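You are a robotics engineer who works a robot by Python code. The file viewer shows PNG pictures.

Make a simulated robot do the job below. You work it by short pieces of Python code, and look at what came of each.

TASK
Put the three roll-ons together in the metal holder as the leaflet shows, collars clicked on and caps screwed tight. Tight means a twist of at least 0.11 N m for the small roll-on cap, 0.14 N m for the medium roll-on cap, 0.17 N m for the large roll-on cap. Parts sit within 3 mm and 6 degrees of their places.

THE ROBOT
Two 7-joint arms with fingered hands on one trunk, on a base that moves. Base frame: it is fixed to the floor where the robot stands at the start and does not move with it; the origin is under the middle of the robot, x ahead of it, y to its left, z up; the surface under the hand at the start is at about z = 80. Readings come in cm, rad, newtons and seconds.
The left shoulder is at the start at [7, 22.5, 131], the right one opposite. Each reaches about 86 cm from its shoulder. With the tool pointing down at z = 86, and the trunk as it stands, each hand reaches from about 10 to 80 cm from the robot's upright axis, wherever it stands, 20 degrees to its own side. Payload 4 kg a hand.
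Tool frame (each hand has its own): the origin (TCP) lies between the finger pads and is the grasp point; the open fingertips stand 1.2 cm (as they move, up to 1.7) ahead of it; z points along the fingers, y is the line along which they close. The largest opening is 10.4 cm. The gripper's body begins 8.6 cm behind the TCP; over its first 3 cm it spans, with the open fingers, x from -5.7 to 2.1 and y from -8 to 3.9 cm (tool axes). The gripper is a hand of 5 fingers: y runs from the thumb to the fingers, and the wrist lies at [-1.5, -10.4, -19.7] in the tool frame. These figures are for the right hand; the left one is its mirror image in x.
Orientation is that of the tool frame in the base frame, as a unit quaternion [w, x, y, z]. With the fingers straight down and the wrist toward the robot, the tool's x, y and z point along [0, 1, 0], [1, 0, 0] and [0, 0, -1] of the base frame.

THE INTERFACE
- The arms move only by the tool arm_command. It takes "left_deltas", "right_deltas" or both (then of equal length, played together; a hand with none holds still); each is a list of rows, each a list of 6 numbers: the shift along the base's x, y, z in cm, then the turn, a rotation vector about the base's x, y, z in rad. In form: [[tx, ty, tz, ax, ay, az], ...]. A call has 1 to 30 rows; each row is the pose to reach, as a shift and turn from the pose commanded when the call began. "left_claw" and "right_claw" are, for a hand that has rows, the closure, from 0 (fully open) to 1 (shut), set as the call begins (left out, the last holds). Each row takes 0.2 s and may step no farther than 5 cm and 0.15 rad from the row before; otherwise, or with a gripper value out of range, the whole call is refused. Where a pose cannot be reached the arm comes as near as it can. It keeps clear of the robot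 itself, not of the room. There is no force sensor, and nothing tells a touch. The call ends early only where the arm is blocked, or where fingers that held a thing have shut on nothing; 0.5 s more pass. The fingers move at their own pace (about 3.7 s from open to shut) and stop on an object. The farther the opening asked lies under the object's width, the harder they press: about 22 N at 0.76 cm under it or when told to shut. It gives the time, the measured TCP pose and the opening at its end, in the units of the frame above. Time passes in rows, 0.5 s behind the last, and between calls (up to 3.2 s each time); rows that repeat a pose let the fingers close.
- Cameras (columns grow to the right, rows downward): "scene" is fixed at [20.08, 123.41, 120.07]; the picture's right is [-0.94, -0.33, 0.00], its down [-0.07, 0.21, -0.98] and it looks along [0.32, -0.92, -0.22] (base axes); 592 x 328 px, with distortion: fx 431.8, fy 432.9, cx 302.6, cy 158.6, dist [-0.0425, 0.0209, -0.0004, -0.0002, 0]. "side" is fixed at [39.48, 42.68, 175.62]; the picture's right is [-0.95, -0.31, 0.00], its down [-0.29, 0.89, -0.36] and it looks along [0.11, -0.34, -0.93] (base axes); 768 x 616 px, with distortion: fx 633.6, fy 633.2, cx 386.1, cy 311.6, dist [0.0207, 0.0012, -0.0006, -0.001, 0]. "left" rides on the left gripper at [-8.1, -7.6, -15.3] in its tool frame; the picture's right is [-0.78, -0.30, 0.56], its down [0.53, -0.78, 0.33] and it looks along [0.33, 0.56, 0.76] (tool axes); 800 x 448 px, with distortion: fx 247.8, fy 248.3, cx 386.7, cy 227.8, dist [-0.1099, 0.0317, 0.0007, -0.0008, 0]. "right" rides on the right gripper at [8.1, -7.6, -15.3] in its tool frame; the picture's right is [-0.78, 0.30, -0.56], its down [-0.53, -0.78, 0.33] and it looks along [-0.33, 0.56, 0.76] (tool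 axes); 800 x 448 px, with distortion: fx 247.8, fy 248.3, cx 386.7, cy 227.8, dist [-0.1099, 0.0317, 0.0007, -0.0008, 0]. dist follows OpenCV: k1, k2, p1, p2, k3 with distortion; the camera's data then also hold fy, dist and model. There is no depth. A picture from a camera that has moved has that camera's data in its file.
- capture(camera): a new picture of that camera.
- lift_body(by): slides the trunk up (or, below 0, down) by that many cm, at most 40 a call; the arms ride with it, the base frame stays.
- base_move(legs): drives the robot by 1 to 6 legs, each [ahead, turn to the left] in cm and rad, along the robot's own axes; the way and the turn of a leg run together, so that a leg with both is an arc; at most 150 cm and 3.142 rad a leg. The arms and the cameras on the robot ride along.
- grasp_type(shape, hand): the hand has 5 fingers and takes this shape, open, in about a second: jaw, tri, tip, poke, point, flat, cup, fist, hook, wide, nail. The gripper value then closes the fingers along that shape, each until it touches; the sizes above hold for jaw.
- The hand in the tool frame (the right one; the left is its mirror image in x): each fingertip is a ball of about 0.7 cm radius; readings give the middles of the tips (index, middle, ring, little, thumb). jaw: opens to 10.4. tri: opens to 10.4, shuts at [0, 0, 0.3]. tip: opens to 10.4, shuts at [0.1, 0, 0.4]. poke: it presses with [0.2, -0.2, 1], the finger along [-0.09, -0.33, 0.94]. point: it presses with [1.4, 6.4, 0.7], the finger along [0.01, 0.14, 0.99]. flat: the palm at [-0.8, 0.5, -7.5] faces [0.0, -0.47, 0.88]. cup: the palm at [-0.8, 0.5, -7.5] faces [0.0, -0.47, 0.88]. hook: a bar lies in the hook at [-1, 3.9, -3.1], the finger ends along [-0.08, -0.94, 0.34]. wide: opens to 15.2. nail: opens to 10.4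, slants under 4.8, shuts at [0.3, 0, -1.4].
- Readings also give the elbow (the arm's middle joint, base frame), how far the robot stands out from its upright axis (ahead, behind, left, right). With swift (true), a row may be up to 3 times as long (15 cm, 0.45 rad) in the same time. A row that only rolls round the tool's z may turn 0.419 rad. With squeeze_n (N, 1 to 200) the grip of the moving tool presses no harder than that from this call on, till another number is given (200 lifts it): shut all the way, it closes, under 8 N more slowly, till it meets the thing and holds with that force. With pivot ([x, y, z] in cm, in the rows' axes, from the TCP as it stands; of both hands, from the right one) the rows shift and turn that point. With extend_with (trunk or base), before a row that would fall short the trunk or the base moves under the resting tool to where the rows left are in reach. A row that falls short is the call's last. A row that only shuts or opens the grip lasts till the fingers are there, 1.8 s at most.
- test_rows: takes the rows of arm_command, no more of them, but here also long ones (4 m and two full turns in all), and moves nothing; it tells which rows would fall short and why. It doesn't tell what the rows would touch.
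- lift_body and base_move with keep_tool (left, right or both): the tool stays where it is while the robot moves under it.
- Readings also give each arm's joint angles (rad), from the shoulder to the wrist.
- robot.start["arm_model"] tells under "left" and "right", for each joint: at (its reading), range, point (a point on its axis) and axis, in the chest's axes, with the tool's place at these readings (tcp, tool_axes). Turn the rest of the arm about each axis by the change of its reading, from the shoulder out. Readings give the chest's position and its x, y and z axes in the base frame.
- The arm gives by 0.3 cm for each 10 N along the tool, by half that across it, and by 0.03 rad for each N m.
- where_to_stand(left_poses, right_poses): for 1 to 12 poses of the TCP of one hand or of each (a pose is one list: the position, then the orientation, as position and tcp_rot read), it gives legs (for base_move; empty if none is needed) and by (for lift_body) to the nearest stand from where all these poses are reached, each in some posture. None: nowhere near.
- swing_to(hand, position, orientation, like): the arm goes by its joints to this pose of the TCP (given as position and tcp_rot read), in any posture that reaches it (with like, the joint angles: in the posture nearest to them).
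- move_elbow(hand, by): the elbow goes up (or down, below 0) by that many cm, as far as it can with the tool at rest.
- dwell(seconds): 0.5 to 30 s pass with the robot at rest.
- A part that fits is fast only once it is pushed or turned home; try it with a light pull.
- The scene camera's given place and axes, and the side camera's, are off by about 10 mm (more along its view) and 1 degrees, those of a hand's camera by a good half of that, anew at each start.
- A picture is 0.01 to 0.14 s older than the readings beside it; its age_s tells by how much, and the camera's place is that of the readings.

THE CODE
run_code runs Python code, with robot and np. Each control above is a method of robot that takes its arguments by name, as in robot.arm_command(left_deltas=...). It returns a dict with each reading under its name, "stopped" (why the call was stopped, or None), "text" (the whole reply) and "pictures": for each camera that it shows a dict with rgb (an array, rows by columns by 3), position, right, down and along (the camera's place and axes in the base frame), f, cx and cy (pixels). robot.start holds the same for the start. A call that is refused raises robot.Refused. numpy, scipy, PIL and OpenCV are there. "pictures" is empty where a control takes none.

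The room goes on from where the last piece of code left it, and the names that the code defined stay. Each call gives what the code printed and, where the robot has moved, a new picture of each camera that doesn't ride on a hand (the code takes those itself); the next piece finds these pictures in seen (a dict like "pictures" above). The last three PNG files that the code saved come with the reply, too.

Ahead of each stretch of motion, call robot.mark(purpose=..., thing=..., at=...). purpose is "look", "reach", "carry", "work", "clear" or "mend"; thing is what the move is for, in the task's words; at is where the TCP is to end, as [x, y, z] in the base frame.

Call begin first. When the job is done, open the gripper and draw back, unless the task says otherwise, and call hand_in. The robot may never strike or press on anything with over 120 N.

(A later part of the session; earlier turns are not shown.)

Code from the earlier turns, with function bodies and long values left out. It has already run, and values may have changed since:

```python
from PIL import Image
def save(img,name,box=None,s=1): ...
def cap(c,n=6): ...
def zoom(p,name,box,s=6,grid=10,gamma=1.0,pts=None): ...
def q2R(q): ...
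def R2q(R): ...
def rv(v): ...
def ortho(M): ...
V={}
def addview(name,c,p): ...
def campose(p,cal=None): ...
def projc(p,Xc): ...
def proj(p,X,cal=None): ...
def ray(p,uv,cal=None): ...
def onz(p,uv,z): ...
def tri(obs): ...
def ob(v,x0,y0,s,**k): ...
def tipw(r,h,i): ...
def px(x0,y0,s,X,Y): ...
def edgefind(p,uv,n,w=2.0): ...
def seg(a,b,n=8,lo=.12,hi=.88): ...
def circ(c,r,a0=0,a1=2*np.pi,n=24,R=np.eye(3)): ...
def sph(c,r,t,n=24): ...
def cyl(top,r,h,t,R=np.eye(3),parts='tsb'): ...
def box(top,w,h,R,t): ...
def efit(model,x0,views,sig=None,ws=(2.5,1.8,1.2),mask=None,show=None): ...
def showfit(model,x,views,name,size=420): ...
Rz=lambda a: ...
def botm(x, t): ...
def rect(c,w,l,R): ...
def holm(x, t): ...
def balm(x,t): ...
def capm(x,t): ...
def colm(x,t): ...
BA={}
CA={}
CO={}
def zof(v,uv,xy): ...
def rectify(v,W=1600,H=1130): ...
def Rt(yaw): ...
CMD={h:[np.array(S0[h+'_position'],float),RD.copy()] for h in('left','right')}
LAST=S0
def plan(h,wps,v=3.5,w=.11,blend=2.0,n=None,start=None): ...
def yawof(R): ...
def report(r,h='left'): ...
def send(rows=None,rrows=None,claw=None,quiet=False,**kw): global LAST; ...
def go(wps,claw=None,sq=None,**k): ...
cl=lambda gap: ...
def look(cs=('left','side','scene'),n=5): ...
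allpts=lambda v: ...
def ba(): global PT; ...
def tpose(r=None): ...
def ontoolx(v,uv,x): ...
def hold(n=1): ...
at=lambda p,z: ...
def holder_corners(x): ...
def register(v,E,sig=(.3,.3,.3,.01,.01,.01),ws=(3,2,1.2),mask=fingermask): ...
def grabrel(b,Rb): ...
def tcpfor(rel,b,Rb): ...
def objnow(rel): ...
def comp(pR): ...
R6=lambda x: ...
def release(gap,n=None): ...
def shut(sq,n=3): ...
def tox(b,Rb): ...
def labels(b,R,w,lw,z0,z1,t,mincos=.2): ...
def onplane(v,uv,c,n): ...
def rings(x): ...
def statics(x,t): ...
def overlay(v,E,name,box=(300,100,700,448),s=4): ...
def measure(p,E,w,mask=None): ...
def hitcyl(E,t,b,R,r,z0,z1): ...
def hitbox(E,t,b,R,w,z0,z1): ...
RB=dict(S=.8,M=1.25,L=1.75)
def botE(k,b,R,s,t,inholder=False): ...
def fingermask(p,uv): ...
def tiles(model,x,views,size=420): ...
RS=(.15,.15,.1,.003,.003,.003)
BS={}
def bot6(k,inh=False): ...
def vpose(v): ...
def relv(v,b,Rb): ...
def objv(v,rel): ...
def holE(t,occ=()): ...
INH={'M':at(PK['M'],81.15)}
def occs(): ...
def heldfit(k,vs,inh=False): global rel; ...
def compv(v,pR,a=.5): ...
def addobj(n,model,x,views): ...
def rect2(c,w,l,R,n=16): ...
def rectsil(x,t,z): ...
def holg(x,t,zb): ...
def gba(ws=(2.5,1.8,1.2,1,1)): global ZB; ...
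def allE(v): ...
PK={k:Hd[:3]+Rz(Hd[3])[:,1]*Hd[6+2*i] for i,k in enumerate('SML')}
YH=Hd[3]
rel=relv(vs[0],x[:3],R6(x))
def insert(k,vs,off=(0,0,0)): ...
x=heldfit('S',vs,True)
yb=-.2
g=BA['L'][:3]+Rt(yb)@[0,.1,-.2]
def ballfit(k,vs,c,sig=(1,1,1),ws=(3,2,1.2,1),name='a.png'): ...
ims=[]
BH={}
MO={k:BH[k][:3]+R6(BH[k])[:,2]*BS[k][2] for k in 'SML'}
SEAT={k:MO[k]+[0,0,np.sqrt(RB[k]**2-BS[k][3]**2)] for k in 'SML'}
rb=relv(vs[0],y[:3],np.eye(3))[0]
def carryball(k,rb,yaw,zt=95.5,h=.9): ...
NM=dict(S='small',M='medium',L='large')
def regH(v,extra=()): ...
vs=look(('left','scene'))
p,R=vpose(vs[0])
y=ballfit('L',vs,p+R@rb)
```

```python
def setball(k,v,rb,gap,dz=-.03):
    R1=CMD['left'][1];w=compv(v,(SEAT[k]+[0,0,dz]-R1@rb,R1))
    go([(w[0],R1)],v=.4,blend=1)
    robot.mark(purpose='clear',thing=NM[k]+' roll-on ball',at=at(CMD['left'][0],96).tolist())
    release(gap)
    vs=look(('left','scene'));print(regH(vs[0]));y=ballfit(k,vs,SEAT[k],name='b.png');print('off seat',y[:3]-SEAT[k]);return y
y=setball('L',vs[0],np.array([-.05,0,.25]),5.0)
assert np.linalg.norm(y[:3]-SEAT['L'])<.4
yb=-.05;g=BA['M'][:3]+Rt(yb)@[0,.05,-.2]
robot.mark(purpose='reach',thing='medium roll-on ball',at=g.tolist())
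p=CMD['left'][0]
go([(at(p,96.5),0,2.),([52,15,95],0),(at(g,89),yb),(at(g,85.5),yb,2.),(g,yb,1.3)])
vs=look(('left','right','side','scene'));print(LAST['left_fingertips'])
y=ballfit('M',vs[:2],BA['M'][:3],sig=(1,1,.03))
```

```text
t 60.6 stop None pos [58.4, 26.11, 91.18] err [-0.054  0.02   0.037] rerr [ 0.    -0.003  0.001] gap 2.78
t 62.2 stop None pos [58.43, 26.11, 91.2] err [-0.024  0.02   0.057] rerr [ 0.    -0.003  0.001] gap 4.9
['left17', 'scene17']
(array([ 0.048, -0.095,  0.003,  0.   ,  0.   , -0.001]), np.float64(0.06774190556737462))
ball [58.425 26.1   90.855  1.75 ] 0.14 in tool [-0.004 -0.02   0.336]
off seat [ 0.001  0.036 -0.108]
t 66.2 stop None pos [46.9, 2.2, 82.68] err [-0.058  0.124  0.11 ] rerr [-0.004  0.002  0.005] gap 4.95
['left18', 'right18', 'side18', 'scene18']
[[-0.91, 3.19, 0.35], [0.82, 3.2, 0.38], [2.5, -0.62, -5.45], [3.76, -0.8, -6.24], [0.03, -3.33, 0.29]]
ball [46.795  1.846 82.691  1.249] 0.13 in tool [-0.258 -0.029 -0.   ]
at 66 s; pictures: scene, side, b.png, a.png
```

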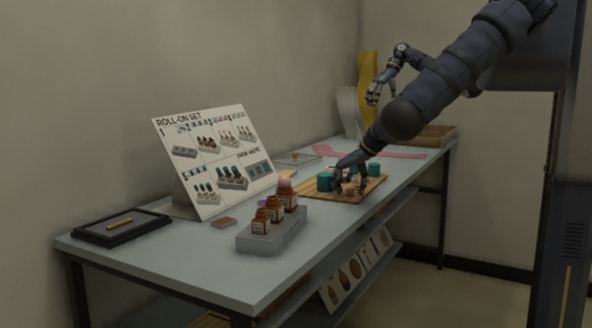

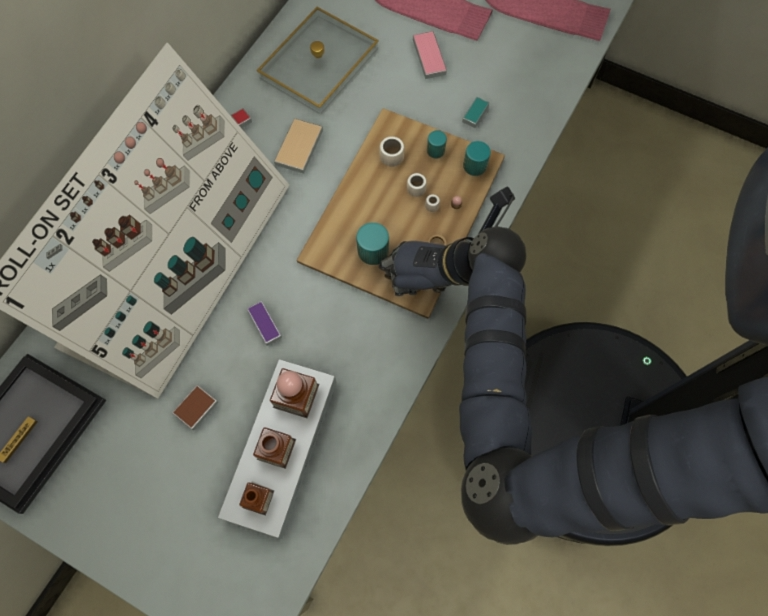

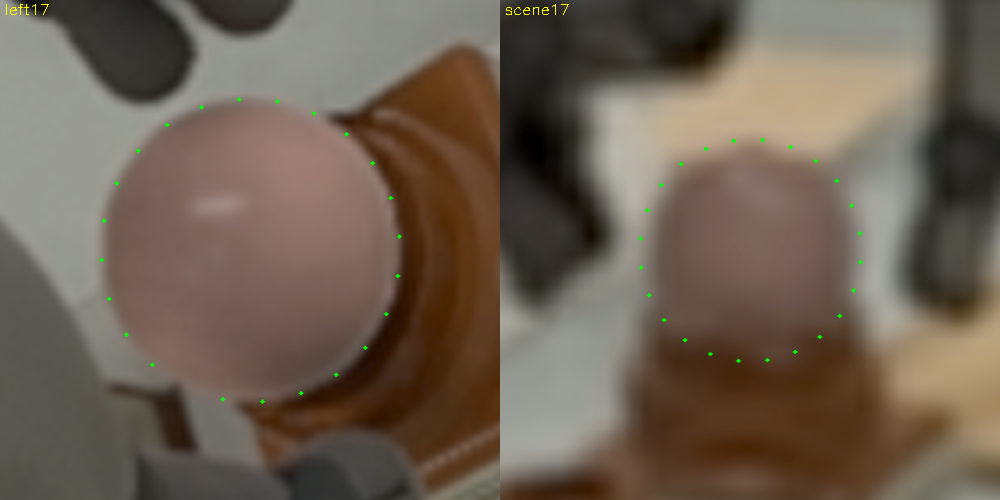

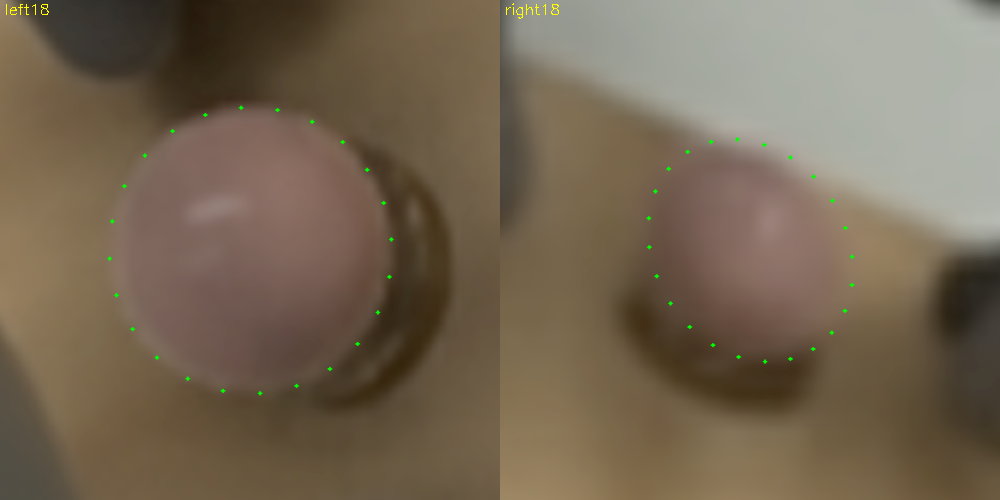

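```python
RB['M']=1.27;SEAT['M']=MO['M']+[0,-.03,.72]
shut(9,1)
vs=look(('left',));y=ballfit('M',vs,BA['M'][:3],sig=(1,1,.003),name='b.png');rb=relv(vs[0],y[:3],np.eye(3))[0]
assert np.abs(rb-[0,-.1,.2]).max()<.5 and LAST['left_finger_gap']>1.2
carryball('M',rb,0.,zt=96.5,h=.8)
vs=look(('left','scene'));print(regH(vs[0]));p,R=vpose(vs[0]);y=ballfit('M',vs,p+R@rb);print(y[:3]-SEAT['M'],LAST['left_fingertips'])
```

```text
t 68.3 stop None pos [46.9, 2.18, 82.67] err [-0.058  0.104  0.1  ] rerr [-0.004  0.002  0.005] gap 1.51
[[-0.93, 1.4, 0.36], [0.95, 1.43, 0.35], [2.51, -0.68, -6.03], [3.52, -0.63, -6.8], [0.05, -1.89, 0.25]]
t 69.0 stop None pos [46.92, 2.2, 82.66] err [-0.038  0.124  0.09 ] rerr [-0.004  0.002  0.005] gap 1.54
[[-0.93, 1.4, 0.36], [0.95, 1.43, 0.35], [2.49, -0.6, -6.46], [3.67, -0.58, -6.97], [-0.02, -1.8, 0.31]]
['left19']
ball [46.969  2.034 82.369  1.27 ] 0.15 in tool [-0.054  0.116  0.292]
t 73.2 stop None pos [58.14, 34.41, 91.41] err [0.05  0.064 0.015] rerr [-0.004 -0.004  0.003] gap 1.61
['left20', 'scene20']
(array([0.041, 0.023, 0.085, 0.002, 0.001, 0.   ]), np.float64(0.0826764120199136))
ball [57.98  34.16  91.209  1.269] 0.24 in tool [-0.2   -0.06   0.037]
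[-0.227 -0.132  0.906] [[-0.93, 1.4, 0.36], [0.92, 1.29, 0.37], [2.54, -0.5, -6.56], [3.67, -0.58, -6.97], [-0.19, -1.84, 0.24]]
at 73 s; pictures: scene, side, b.png, a.png
```

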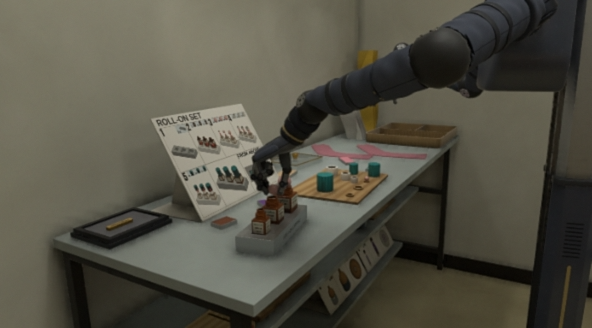

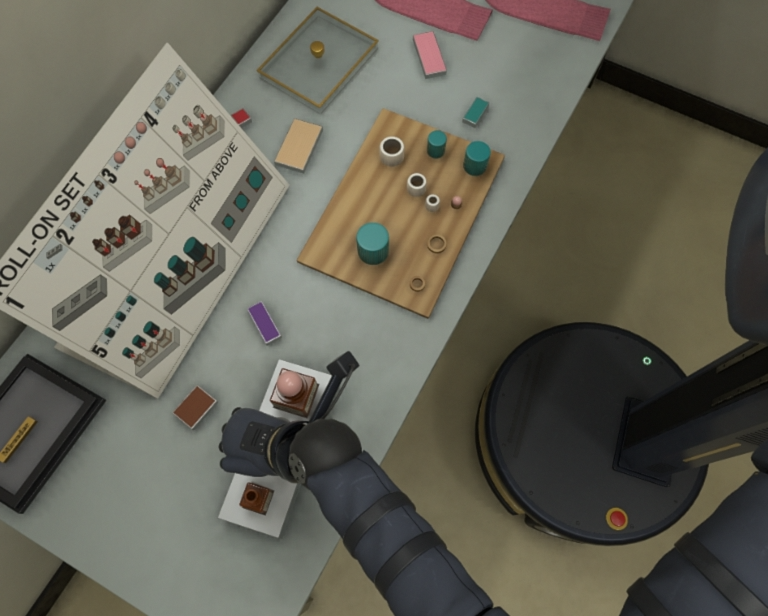

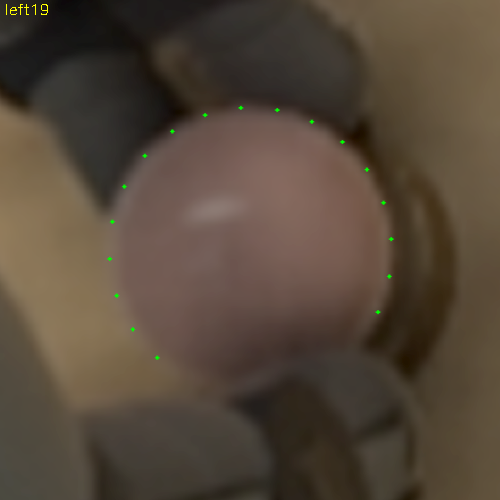

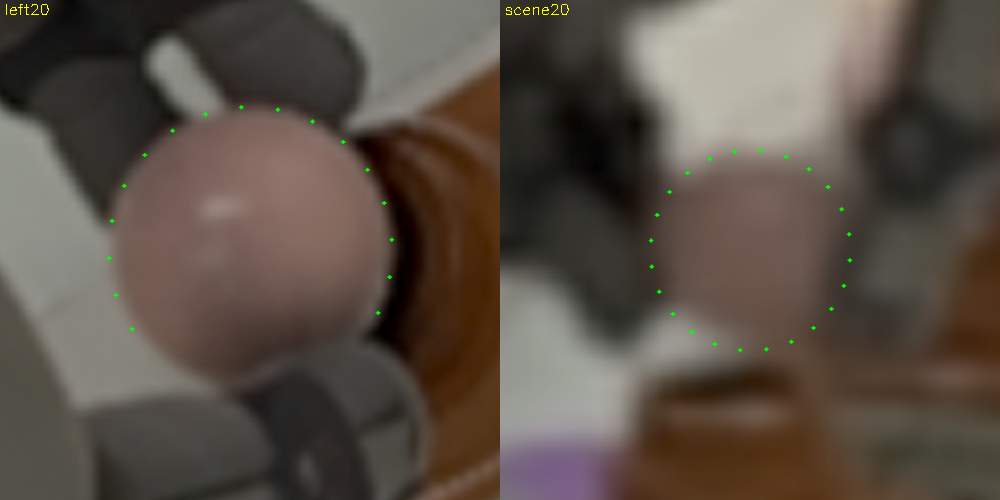

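```python
y=setball('M',vs[0],np.array([-.1,.04,.2]),4.0,dz=0)
assert np.linalg.norm(y[:3]-SEAT['M'])<.45
yb=-.55;g=BA['S'][:3]+Rt(yb)@[0,.0,-.2]
robot.mark(purpose='reach',thing='small roll-on ball',at=g.tolist())
p=CMD['left'][0]
go([(at(p,96.5),0,2.),([51,15,96],-.2),(at(g,89),yb),(at(g,86),yb,2.),(g,yb,1.3)])
vs=look(('left','right','side','scene'));print(LAST['left_fingertips'])
y=ballfit('S',vs[:2],BA['S'][:3],sig=(1,1,.003))
zoom(V[vs[0]],'c.png',(320,180,520,380),5,gamma=.7)
```

```text
t 74.0 stop None pos [58.31, 34.42, 90.78] err [0.118 0.035 0.203] rerr [-0.004 -0.004  0.003] gap 1.61
t 75.5 stop None pos [58.16, 34.49, 90.74] err [-0.032  0.105  0.163] rerr [-0.004 -0.004  0.003] gap 3.93
['left21', 'scene21']
(array([0.025, 0.072, 0.143, 0.001, 0.   , 0.   ]), np.float64(0.08231586309613556))
ball [58.298 34.265 90.079  1.245] 0.13 in tool [-0.14   0.15   0.408]
off seat [ 0.091 -0.027 -0.224]
t 80.7 stop None pos [45.08, -14.19, 82.55] err [0.057 0.106 0.212] rerr [ 0.007 -0.001  0.003] gap 3.93
['left22', 'right22', 'side22', 'scene22']
[[-0.87, 2.69, 0.45], [0.87, 2.66, 0.49], [2.54, -0.74, -5.69], [3.64, -0.74, -6.27], [0.09, -2.85, 0.28]]
ball [ 44.94  -14.373  82.139   0.8  ] 0.32 in tool [-0.162 -0.047  0.221]
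at 81 s; pictures: scene, side, b.png, a.png, c.png
```

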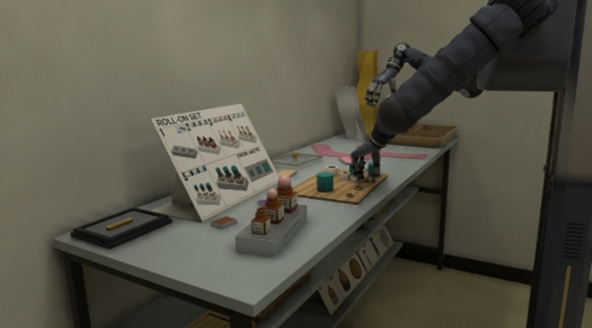

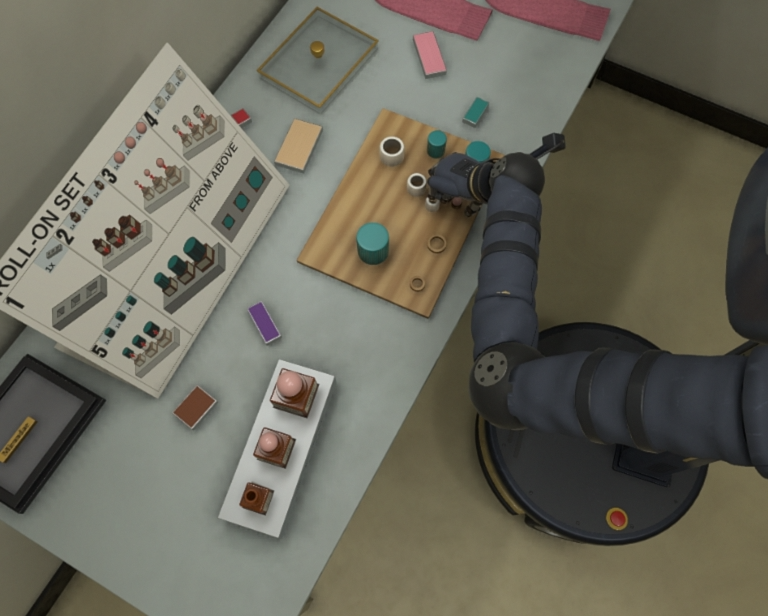

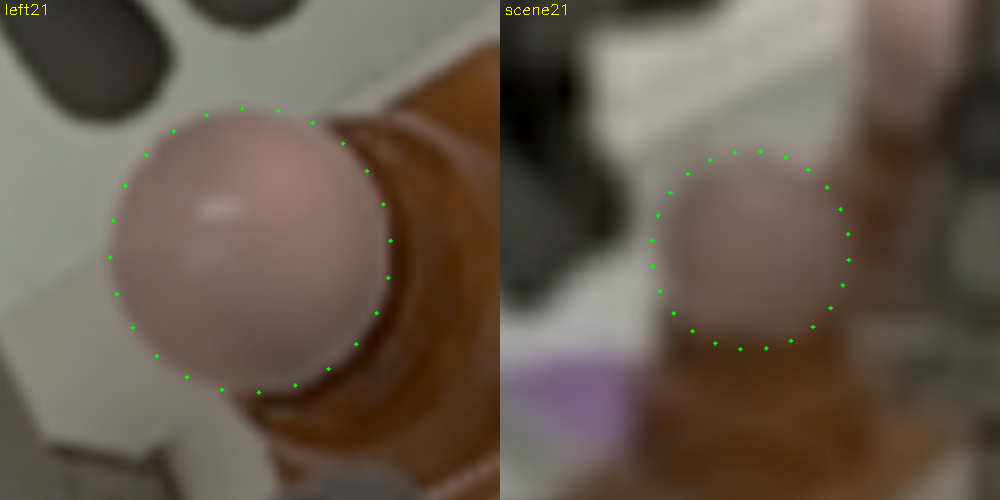

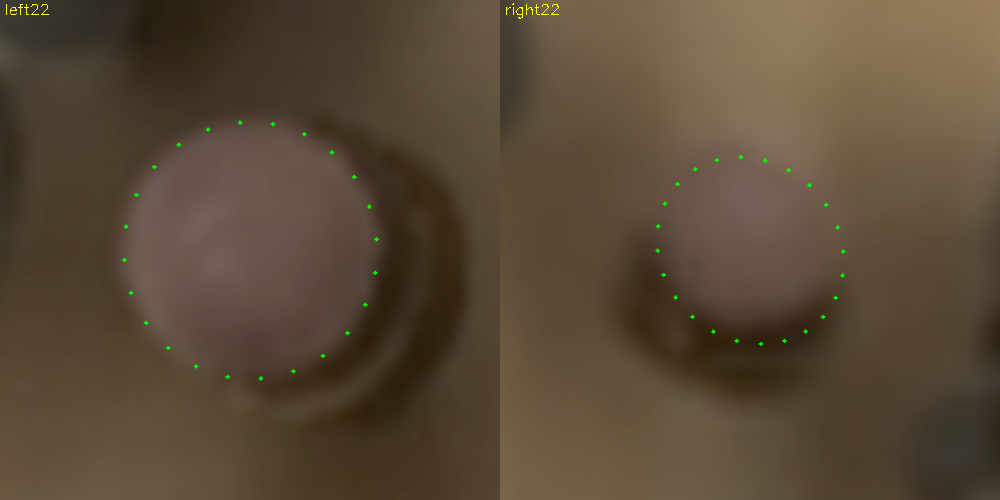

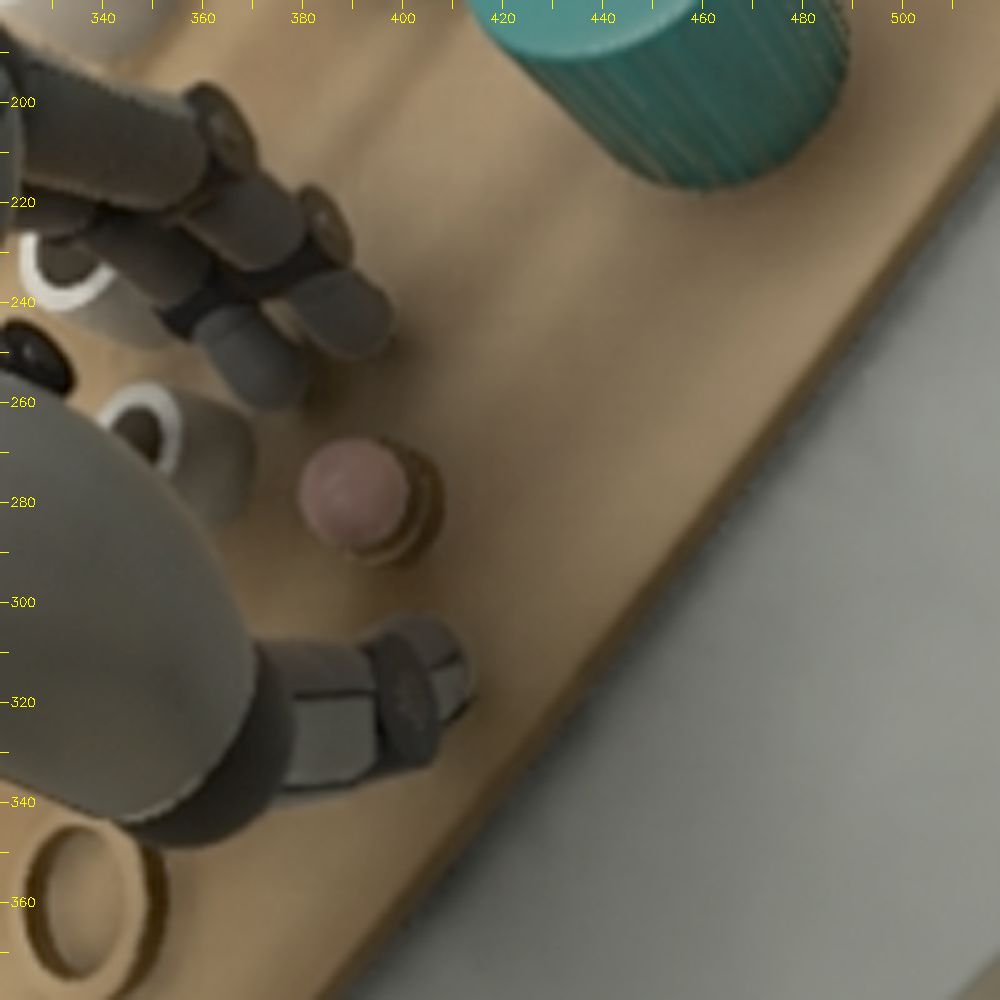

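```python
shut(8,1)
vs=look(('left',));y=ballfit('S',vs,y[:3],sig=(1,1,.003),name='b.png');rb=relv(vs[0],y[:3],np.eye(3))[0]
zoom(V[vs[0]],'c.png',(340,210,460,330),8,gamma=.6,pts=[proj(V[vs[0]],vpose(vs[0])[0]+vpose(vs[0])[1]@np.array(t)) for t in LAST['left_fingertips']])
```

```text
t 82.8 stop None pos [45.08, -14.15, 82.57] err [0.057 0.146 0.232] rerr [0.004 0.002 0.006] gap 0.71
[[-0.93, 1.02, 0.4], [0.84, 1.15, 0.4], [2.44, -0.71, -6.07], [3.58, -0.85, -6.69], [-0.06, -1.11, 0.22]]
t 83.4 stop None pos [45.09, -14.14, 82.56] err [0.067 0.156 0.222] rerr [0.004 0.002 0.006] gap 0.71
[[-0.93, 1.02, 0.4], [0.84, 1.15, 0.4], [2.51, -0.59, -6.41], [3.69, -0.59, -6.98], [-0.06, -1.11, 0.22]]
['left23']
ball [ 45.15  -14.418  82.139   0.8  ] 0.15 in tool [-0.154  0.168  0.233]
at 83 s; pictures: scene, side, b.png, c.png
```

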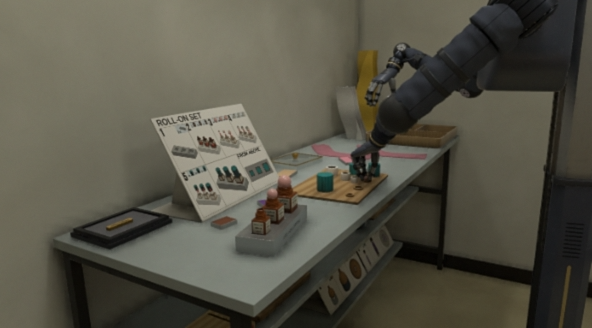

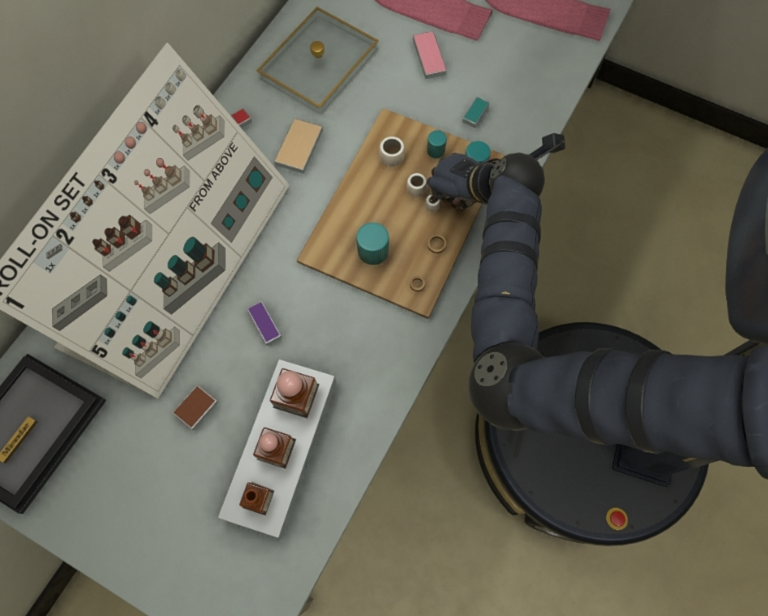

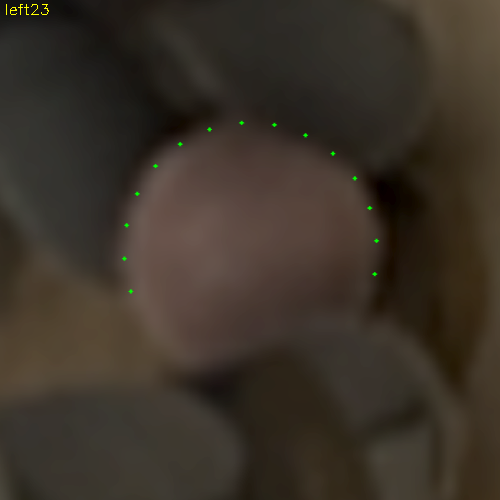

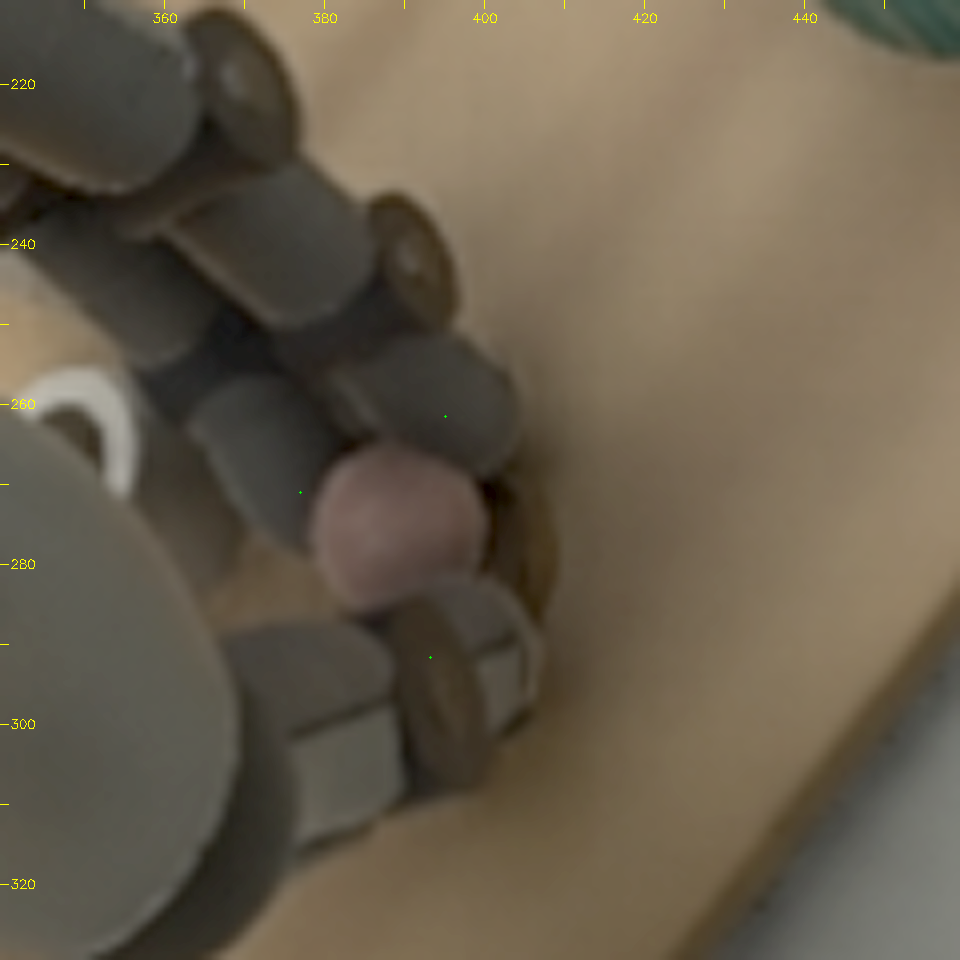

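```python
carryball('S',rb,0.,zt=96.5,h=.8)
vs=look(('left','scene'));print(regH(vs[0]));p,R=vpose(vs[0]);y=ballfit('S',vs,p+R@rb,sig=(1,1,.02));print(y[:3]-SEAT['S'],LAST['left_fingertips'],p-CMD['left'][0])
overlay(vs[0],np.vstack([bot6(k,True)(BH[k],campose(V[vs[0]])[0]) for k in 'SM']),'b.png',(340,200,520,340),7)
zoom(V[vs[1]],'c.png',(235,175,305,245),12,gamma=.6)
```

```text
t 88.9 stop None pos [58.02, 41.71, 90.42] err [0.098 0.128 0.002] rerr [-0.001 -0.001  0.003] gap 0.63
['left24', 'scene24']
(array([-0.018,  0.008, -0.107,  0.001,  0.001,  0.001]), np.float64(0.04583825921258018))
ball [57.961 41.53  90.173  0.8  ] 0.3 in tool [-0.172  0.104  0.229]
[-0.13   0.102  0.788] [[-0.93, 1.02, 0.4], [0.84, 1.15, 0.4], [2.53, -0.35, -6.52], [3.69, -0.59, -6.98], [-0.02, -1.3, 0.27]] [-0.067  0.119 -0.016]
at 89 s; pictures: scene, side, a.png, b.png, c.png
```

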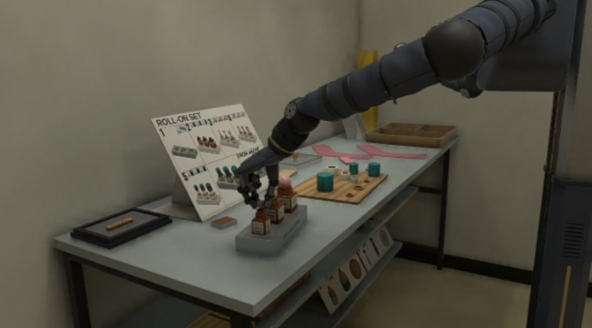

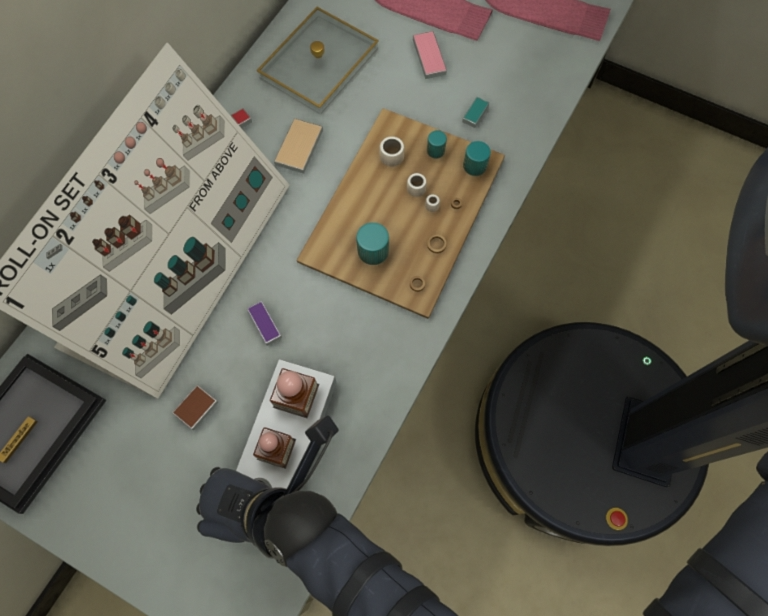

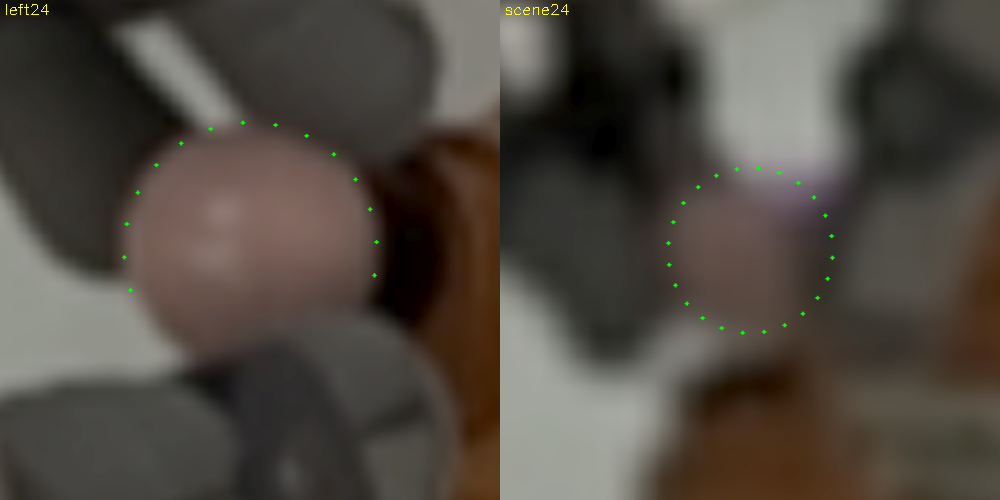

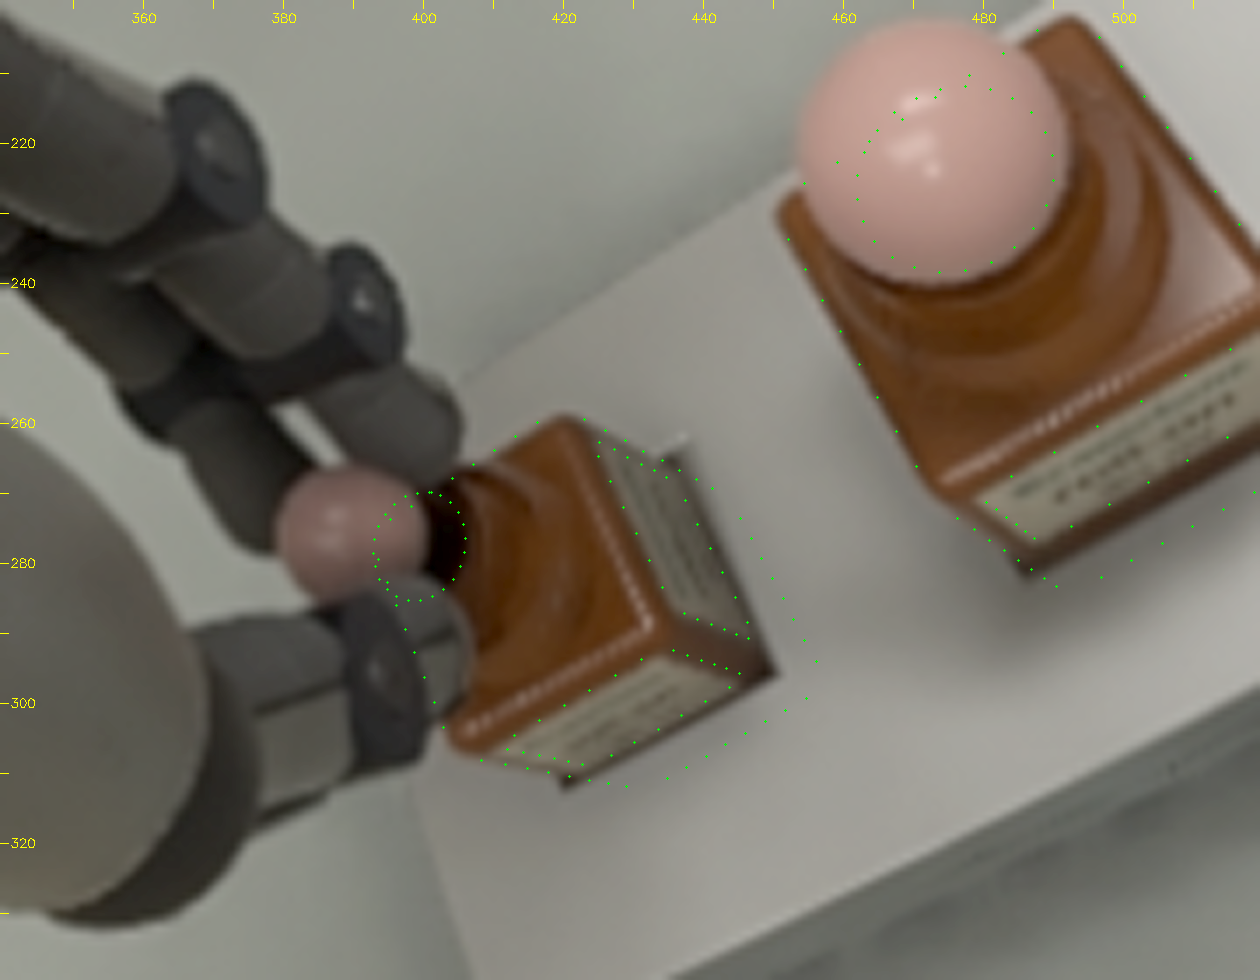

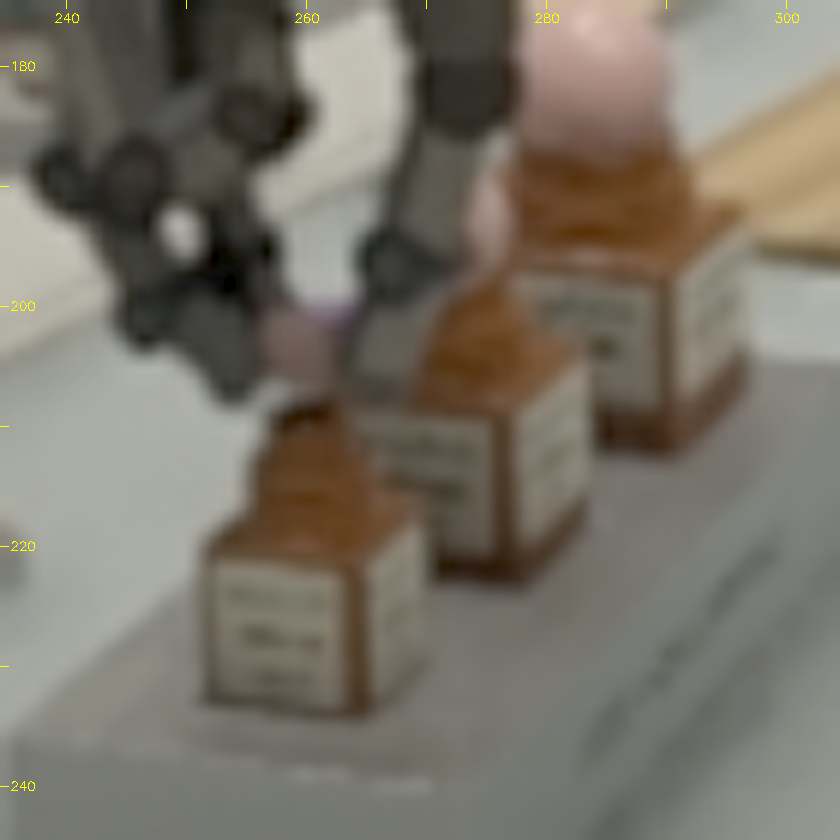

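```python
rb=np.array([-.13,.13,.3]);R1=CMD['left'][1];w=compv(vs[0],(SEAT['S']+[0,0,-.05]-R1@rb,R1),a=.7)
go([(w[0],R1)],v=.35,blend=1)
vs=look(('left','scene'));print(regH(vs[0]));p,R=vpose(vs[0]);y=ballfit('S',vs[:1],p+R@rb,sig=(1,1,.003));print(y[:3]-SEAT['S'],LAST['left_fingertips'],p-CMD['left'][0])
overlay(vs[0],np.vstack([bot6(k,True)(BH[k],campose(V[vs[0]])[0]) for k in 'S']),'b.png',(340,220,470,330),8)
zoom(V[vs[1]],'c.png',(235,175,305,245),12,gamma=.6)
```

```text
t 90.0 stop None pos [58.13, 41.73, 90.08] err [0.123 0.255 0.434] rerr [-0.003 -0.009  0.   ] gap 0.69
['left25', 'scene25']
(array([0.086, 0.057, 0.003, 0.001, 0.001, 0.002]), np.float64(0.07328634773049095))
ball [58.141 41.355 89.656  0.801] 0.13 in tool [-0.122  0.111  0.3  ]
[ 0.05  -0.073  0.271] [[-0.89, 0.96, 0.46], [0.88, 0.93, 0.28], [2.53, -0.35, -6.52], [3.69, -0.59, -6.98], [-0.02, -1.3, 0.27]] [0.02  0.002 0.309]
at 90 s; pictures: scene, side, a.png, b.png, c.png
```

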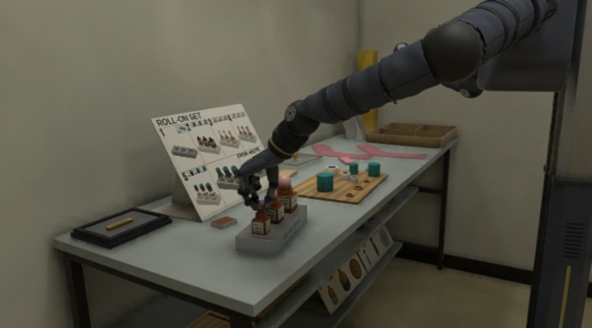

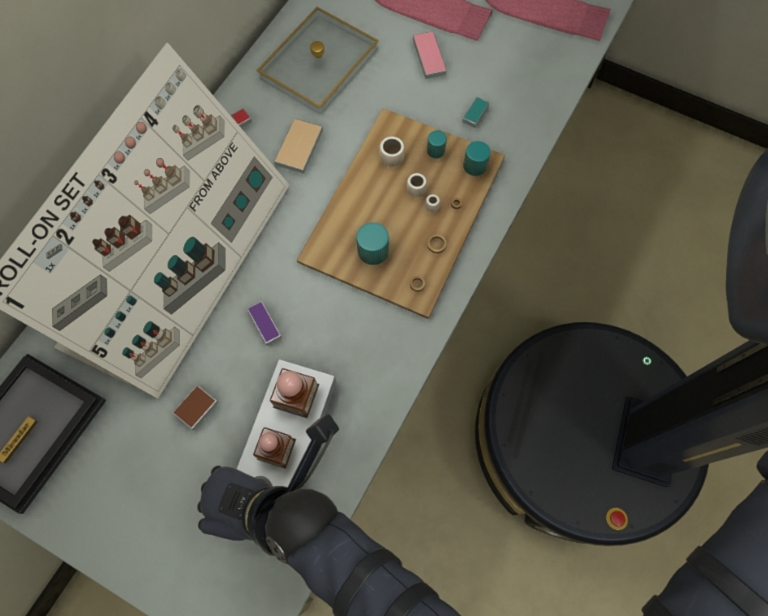

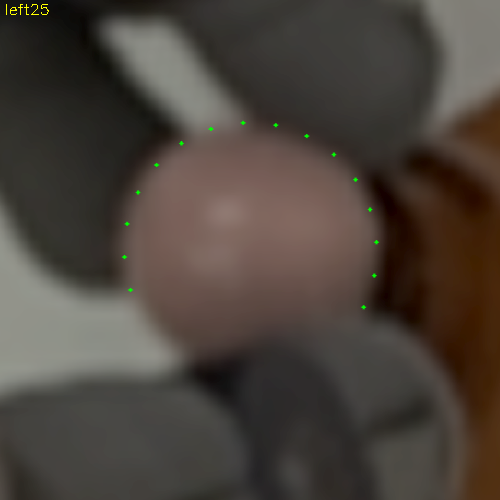

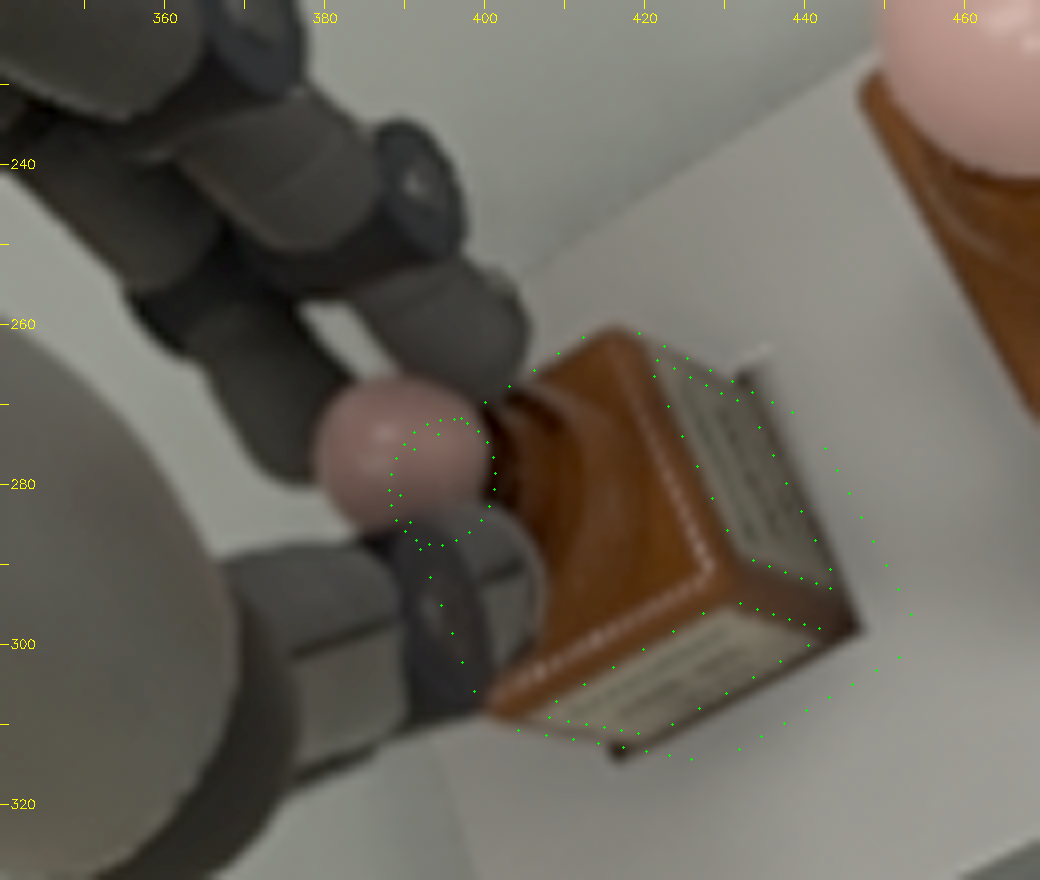

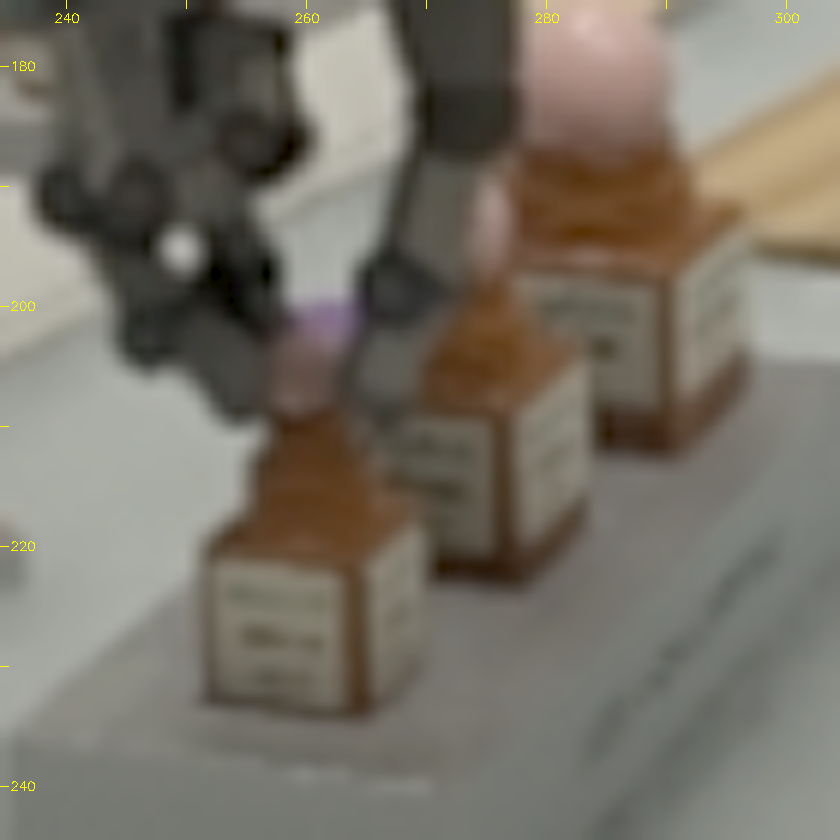

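```python
robot.mark(purpose='clear',thing='small roll-on ball',at=at(CMD['left'][0],96).tolist())
release(5.8)
vs=look(('left','scene'));print(regH(vs[0]));y=ballfit('S',vs,SEAT['S'],name='a.png');print('off seat',y[:3]-SEAT['S'])
zoom(V[vs[0]],'b.png',(340,130,680,340),4,gamma=.6)
def path_to(g,yaw,zt=96.5):
    p=CMD['left'][0];y0=yawof(CMD['left'][1])
    return [(at(p,zt),y0,2.),([(p[0]+g[0])/2,15,zt],y0*.6+yaw*.4),(at(g,g[2]+8),yaw),(at(g,g[2]+4),yaw,2.),(g,yaw,1.3)]
for nm,c,z in[('coL',CO['L'],83),('coM',CO['M'],82.7),('coS',CO['S'],82.3),('caS',CA['S'],84),('caM',CA['M'],84.5)]:
    for yaw in(.3,.15,0,-.3,-.6,-.9,-1.3):
        t=robot.test_rows(left_deltas=plan('left',path_to(at(c,z),yaw),v=3.8).tolist())['text'].split('\n')[0];print(nm,yaw,t[:200])
```

```text
t 91.9 stop None pos [58.11, 41.58, 89.65] err [0.103 0.105 0.004] rerr [-0.001 -0.004  0.003] gap 5.9
['left26', 'scene26']
(array([-0.033,  0.024, -0.15 ,  0.001,  0.001,  0.002]), np.float64(0.06670455142857129))
ball [58.049 41.391 89.373  0.8  ] 0.14 in tool [-0.119  0.08   0.293]
off seat [-0.041 -0.037 -0.012]
coL 0.3 left hand would fall short: row 20, 21, 22, 23, 24, 25, 26, 27 (row 20: the arm would meet the robot's body; short by 0.8 cm and 0.0 rad; no clear posture reaches the last pose from here; it does with
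coL 0.15 left hand would fall short: row 21, 22, 23, 24, 25, 26, 27 (row 21: the arm would meet the robot's body; short by 2.2 cm and 0.0 rad; the last pose is in reach with the trunk moved by -25.0 cm; with e
coL 0 left hand would fall short: row 21, 22, 23, 24, 25, 26, 27 (row 21: the arm would meet the robot's body; short by 0.9 cm and 0.0 rad; the last pose is in reach with the trunk moved by -15.0 cm; with e
coL -0.3 left hand would fall short: row 23, 24, 25, 26, 27 (row 23: the arm would meet the robot's body; short by 0.8 cm and 0.0 rad; the last pose is in reach with the trunk moved by -10.0 cm; with extend_wi
coL -0.6 left hand would fall short: row 26, 27 (row 26: the arm would meet the robot's body; short by 1.3 cm and 0.0 rad; the last pose is in reach with the trunk moved by -10.0 cm; with extend_with the robot
coL -0.9 left hand would fall short: row 26, 27 (row 26: the arm would meet the robot's body; short by 1.2 cm and 0.0 rad; the last pose is in reach with the trunk moved by -15.0 cm; with extend_with the robot
coL -1.3 left hand would fall short: row 22, 23, 24, 25, 26, 27 (row 22: the arm would meet the robot's body; short by 0.3 cm and 0.0 rad; the last pose is in reach with the trunk moved by -10.0 cm; with exten
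coM 0.3 left hand would fall short: row 25, 26 (row 25: the arm would meet the robot's body; short by 1.0 cm and 0.0 rad; the last pose is in reach with the trunk moved by -5.0 cm; with extend_with the robot 
coM 0.15 every row is in reach
coM 0 every row is in reach
coM -0.3 every row is in reach
coM -0.6 every row is in reach
coM -0.9 every row is in reach
coM -1.3 every row is in reach
coS 0.3 every row is in reach
coS 0.15 every row is in reach
coS 0 every row is in reach
coS -0.3 every row is in reach
coS -0.6 every row is in reach
coS -0.9 every row is in reach
coS -1.3 every row is in reach
caS 0.3 left hand would fall short: row 21, 22, 23, 24, 25, 26, 27, 28 (row 21: the arm would meet the robot's body; short by 2.0 cm and 0.017 rad; no clear posture reaches the last pose from here; it does wi
caS 0.15 left hand would fall short: row 21, 22, 23, 24, 25, 26, 27, 28 (row 21: the arm would meet the robot's body; short by 0.5 cm and 0.0 rad; no clear posture reaches the last pose from here; it does with
caS 0 left hand would fall short: row 22, 23, 24, 25, 26, 27, 28 (row 22: the arm would meet the robot's body; short by 1.8 cm and 0.0 rad; the last pose is in reach with the trunk moved by -25.0 cm; with e
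caS -0.3 left hand would fall short: row 24, 25, 26, 27, 28 (row 24: the arm would meet the robot's body; short by 0.9 cm and 0.0 rad; the last pose is in reach with the trunk moved by -5.0 cm; with extend_wit
caS -0.6 every row is in reach
caS -0.9 every row is in reach
caS -1.3 every row is in reach
caM 0.3 left hand would fall short: row 21, 22, 23, 24, 25, 26, 27, 28 (row 21: the arm would meet the robot's body; short by 0.6 cm and 0.0 rad; no clear posture reaches the last pose from here; it does with
caM 0.15 left hand would fall short: row 22, 23, 24, 25, 26, 27, 28 (row 22: the arm would meet the robot's body; short by 2.0 cm and 0.0 rad; no clear posture reaches the last pose from here; it does with the
caM 0 left hand would fall short: row 22, 23, 24, 25, 26, 27, 28 (row 22: the arm would meet the robot's body; short by 0.6 cm and 0.0 rad; the last pose is in reach with the trunk moved by -15.0 cm; with e
caM -0.3 every row is in reach
caM -0.6 every row is in reach
caM -0.9 every row is in reach
caM -1.3 every row is in reach
at 92 s; pictures: scene, side, a.png, b.png
```

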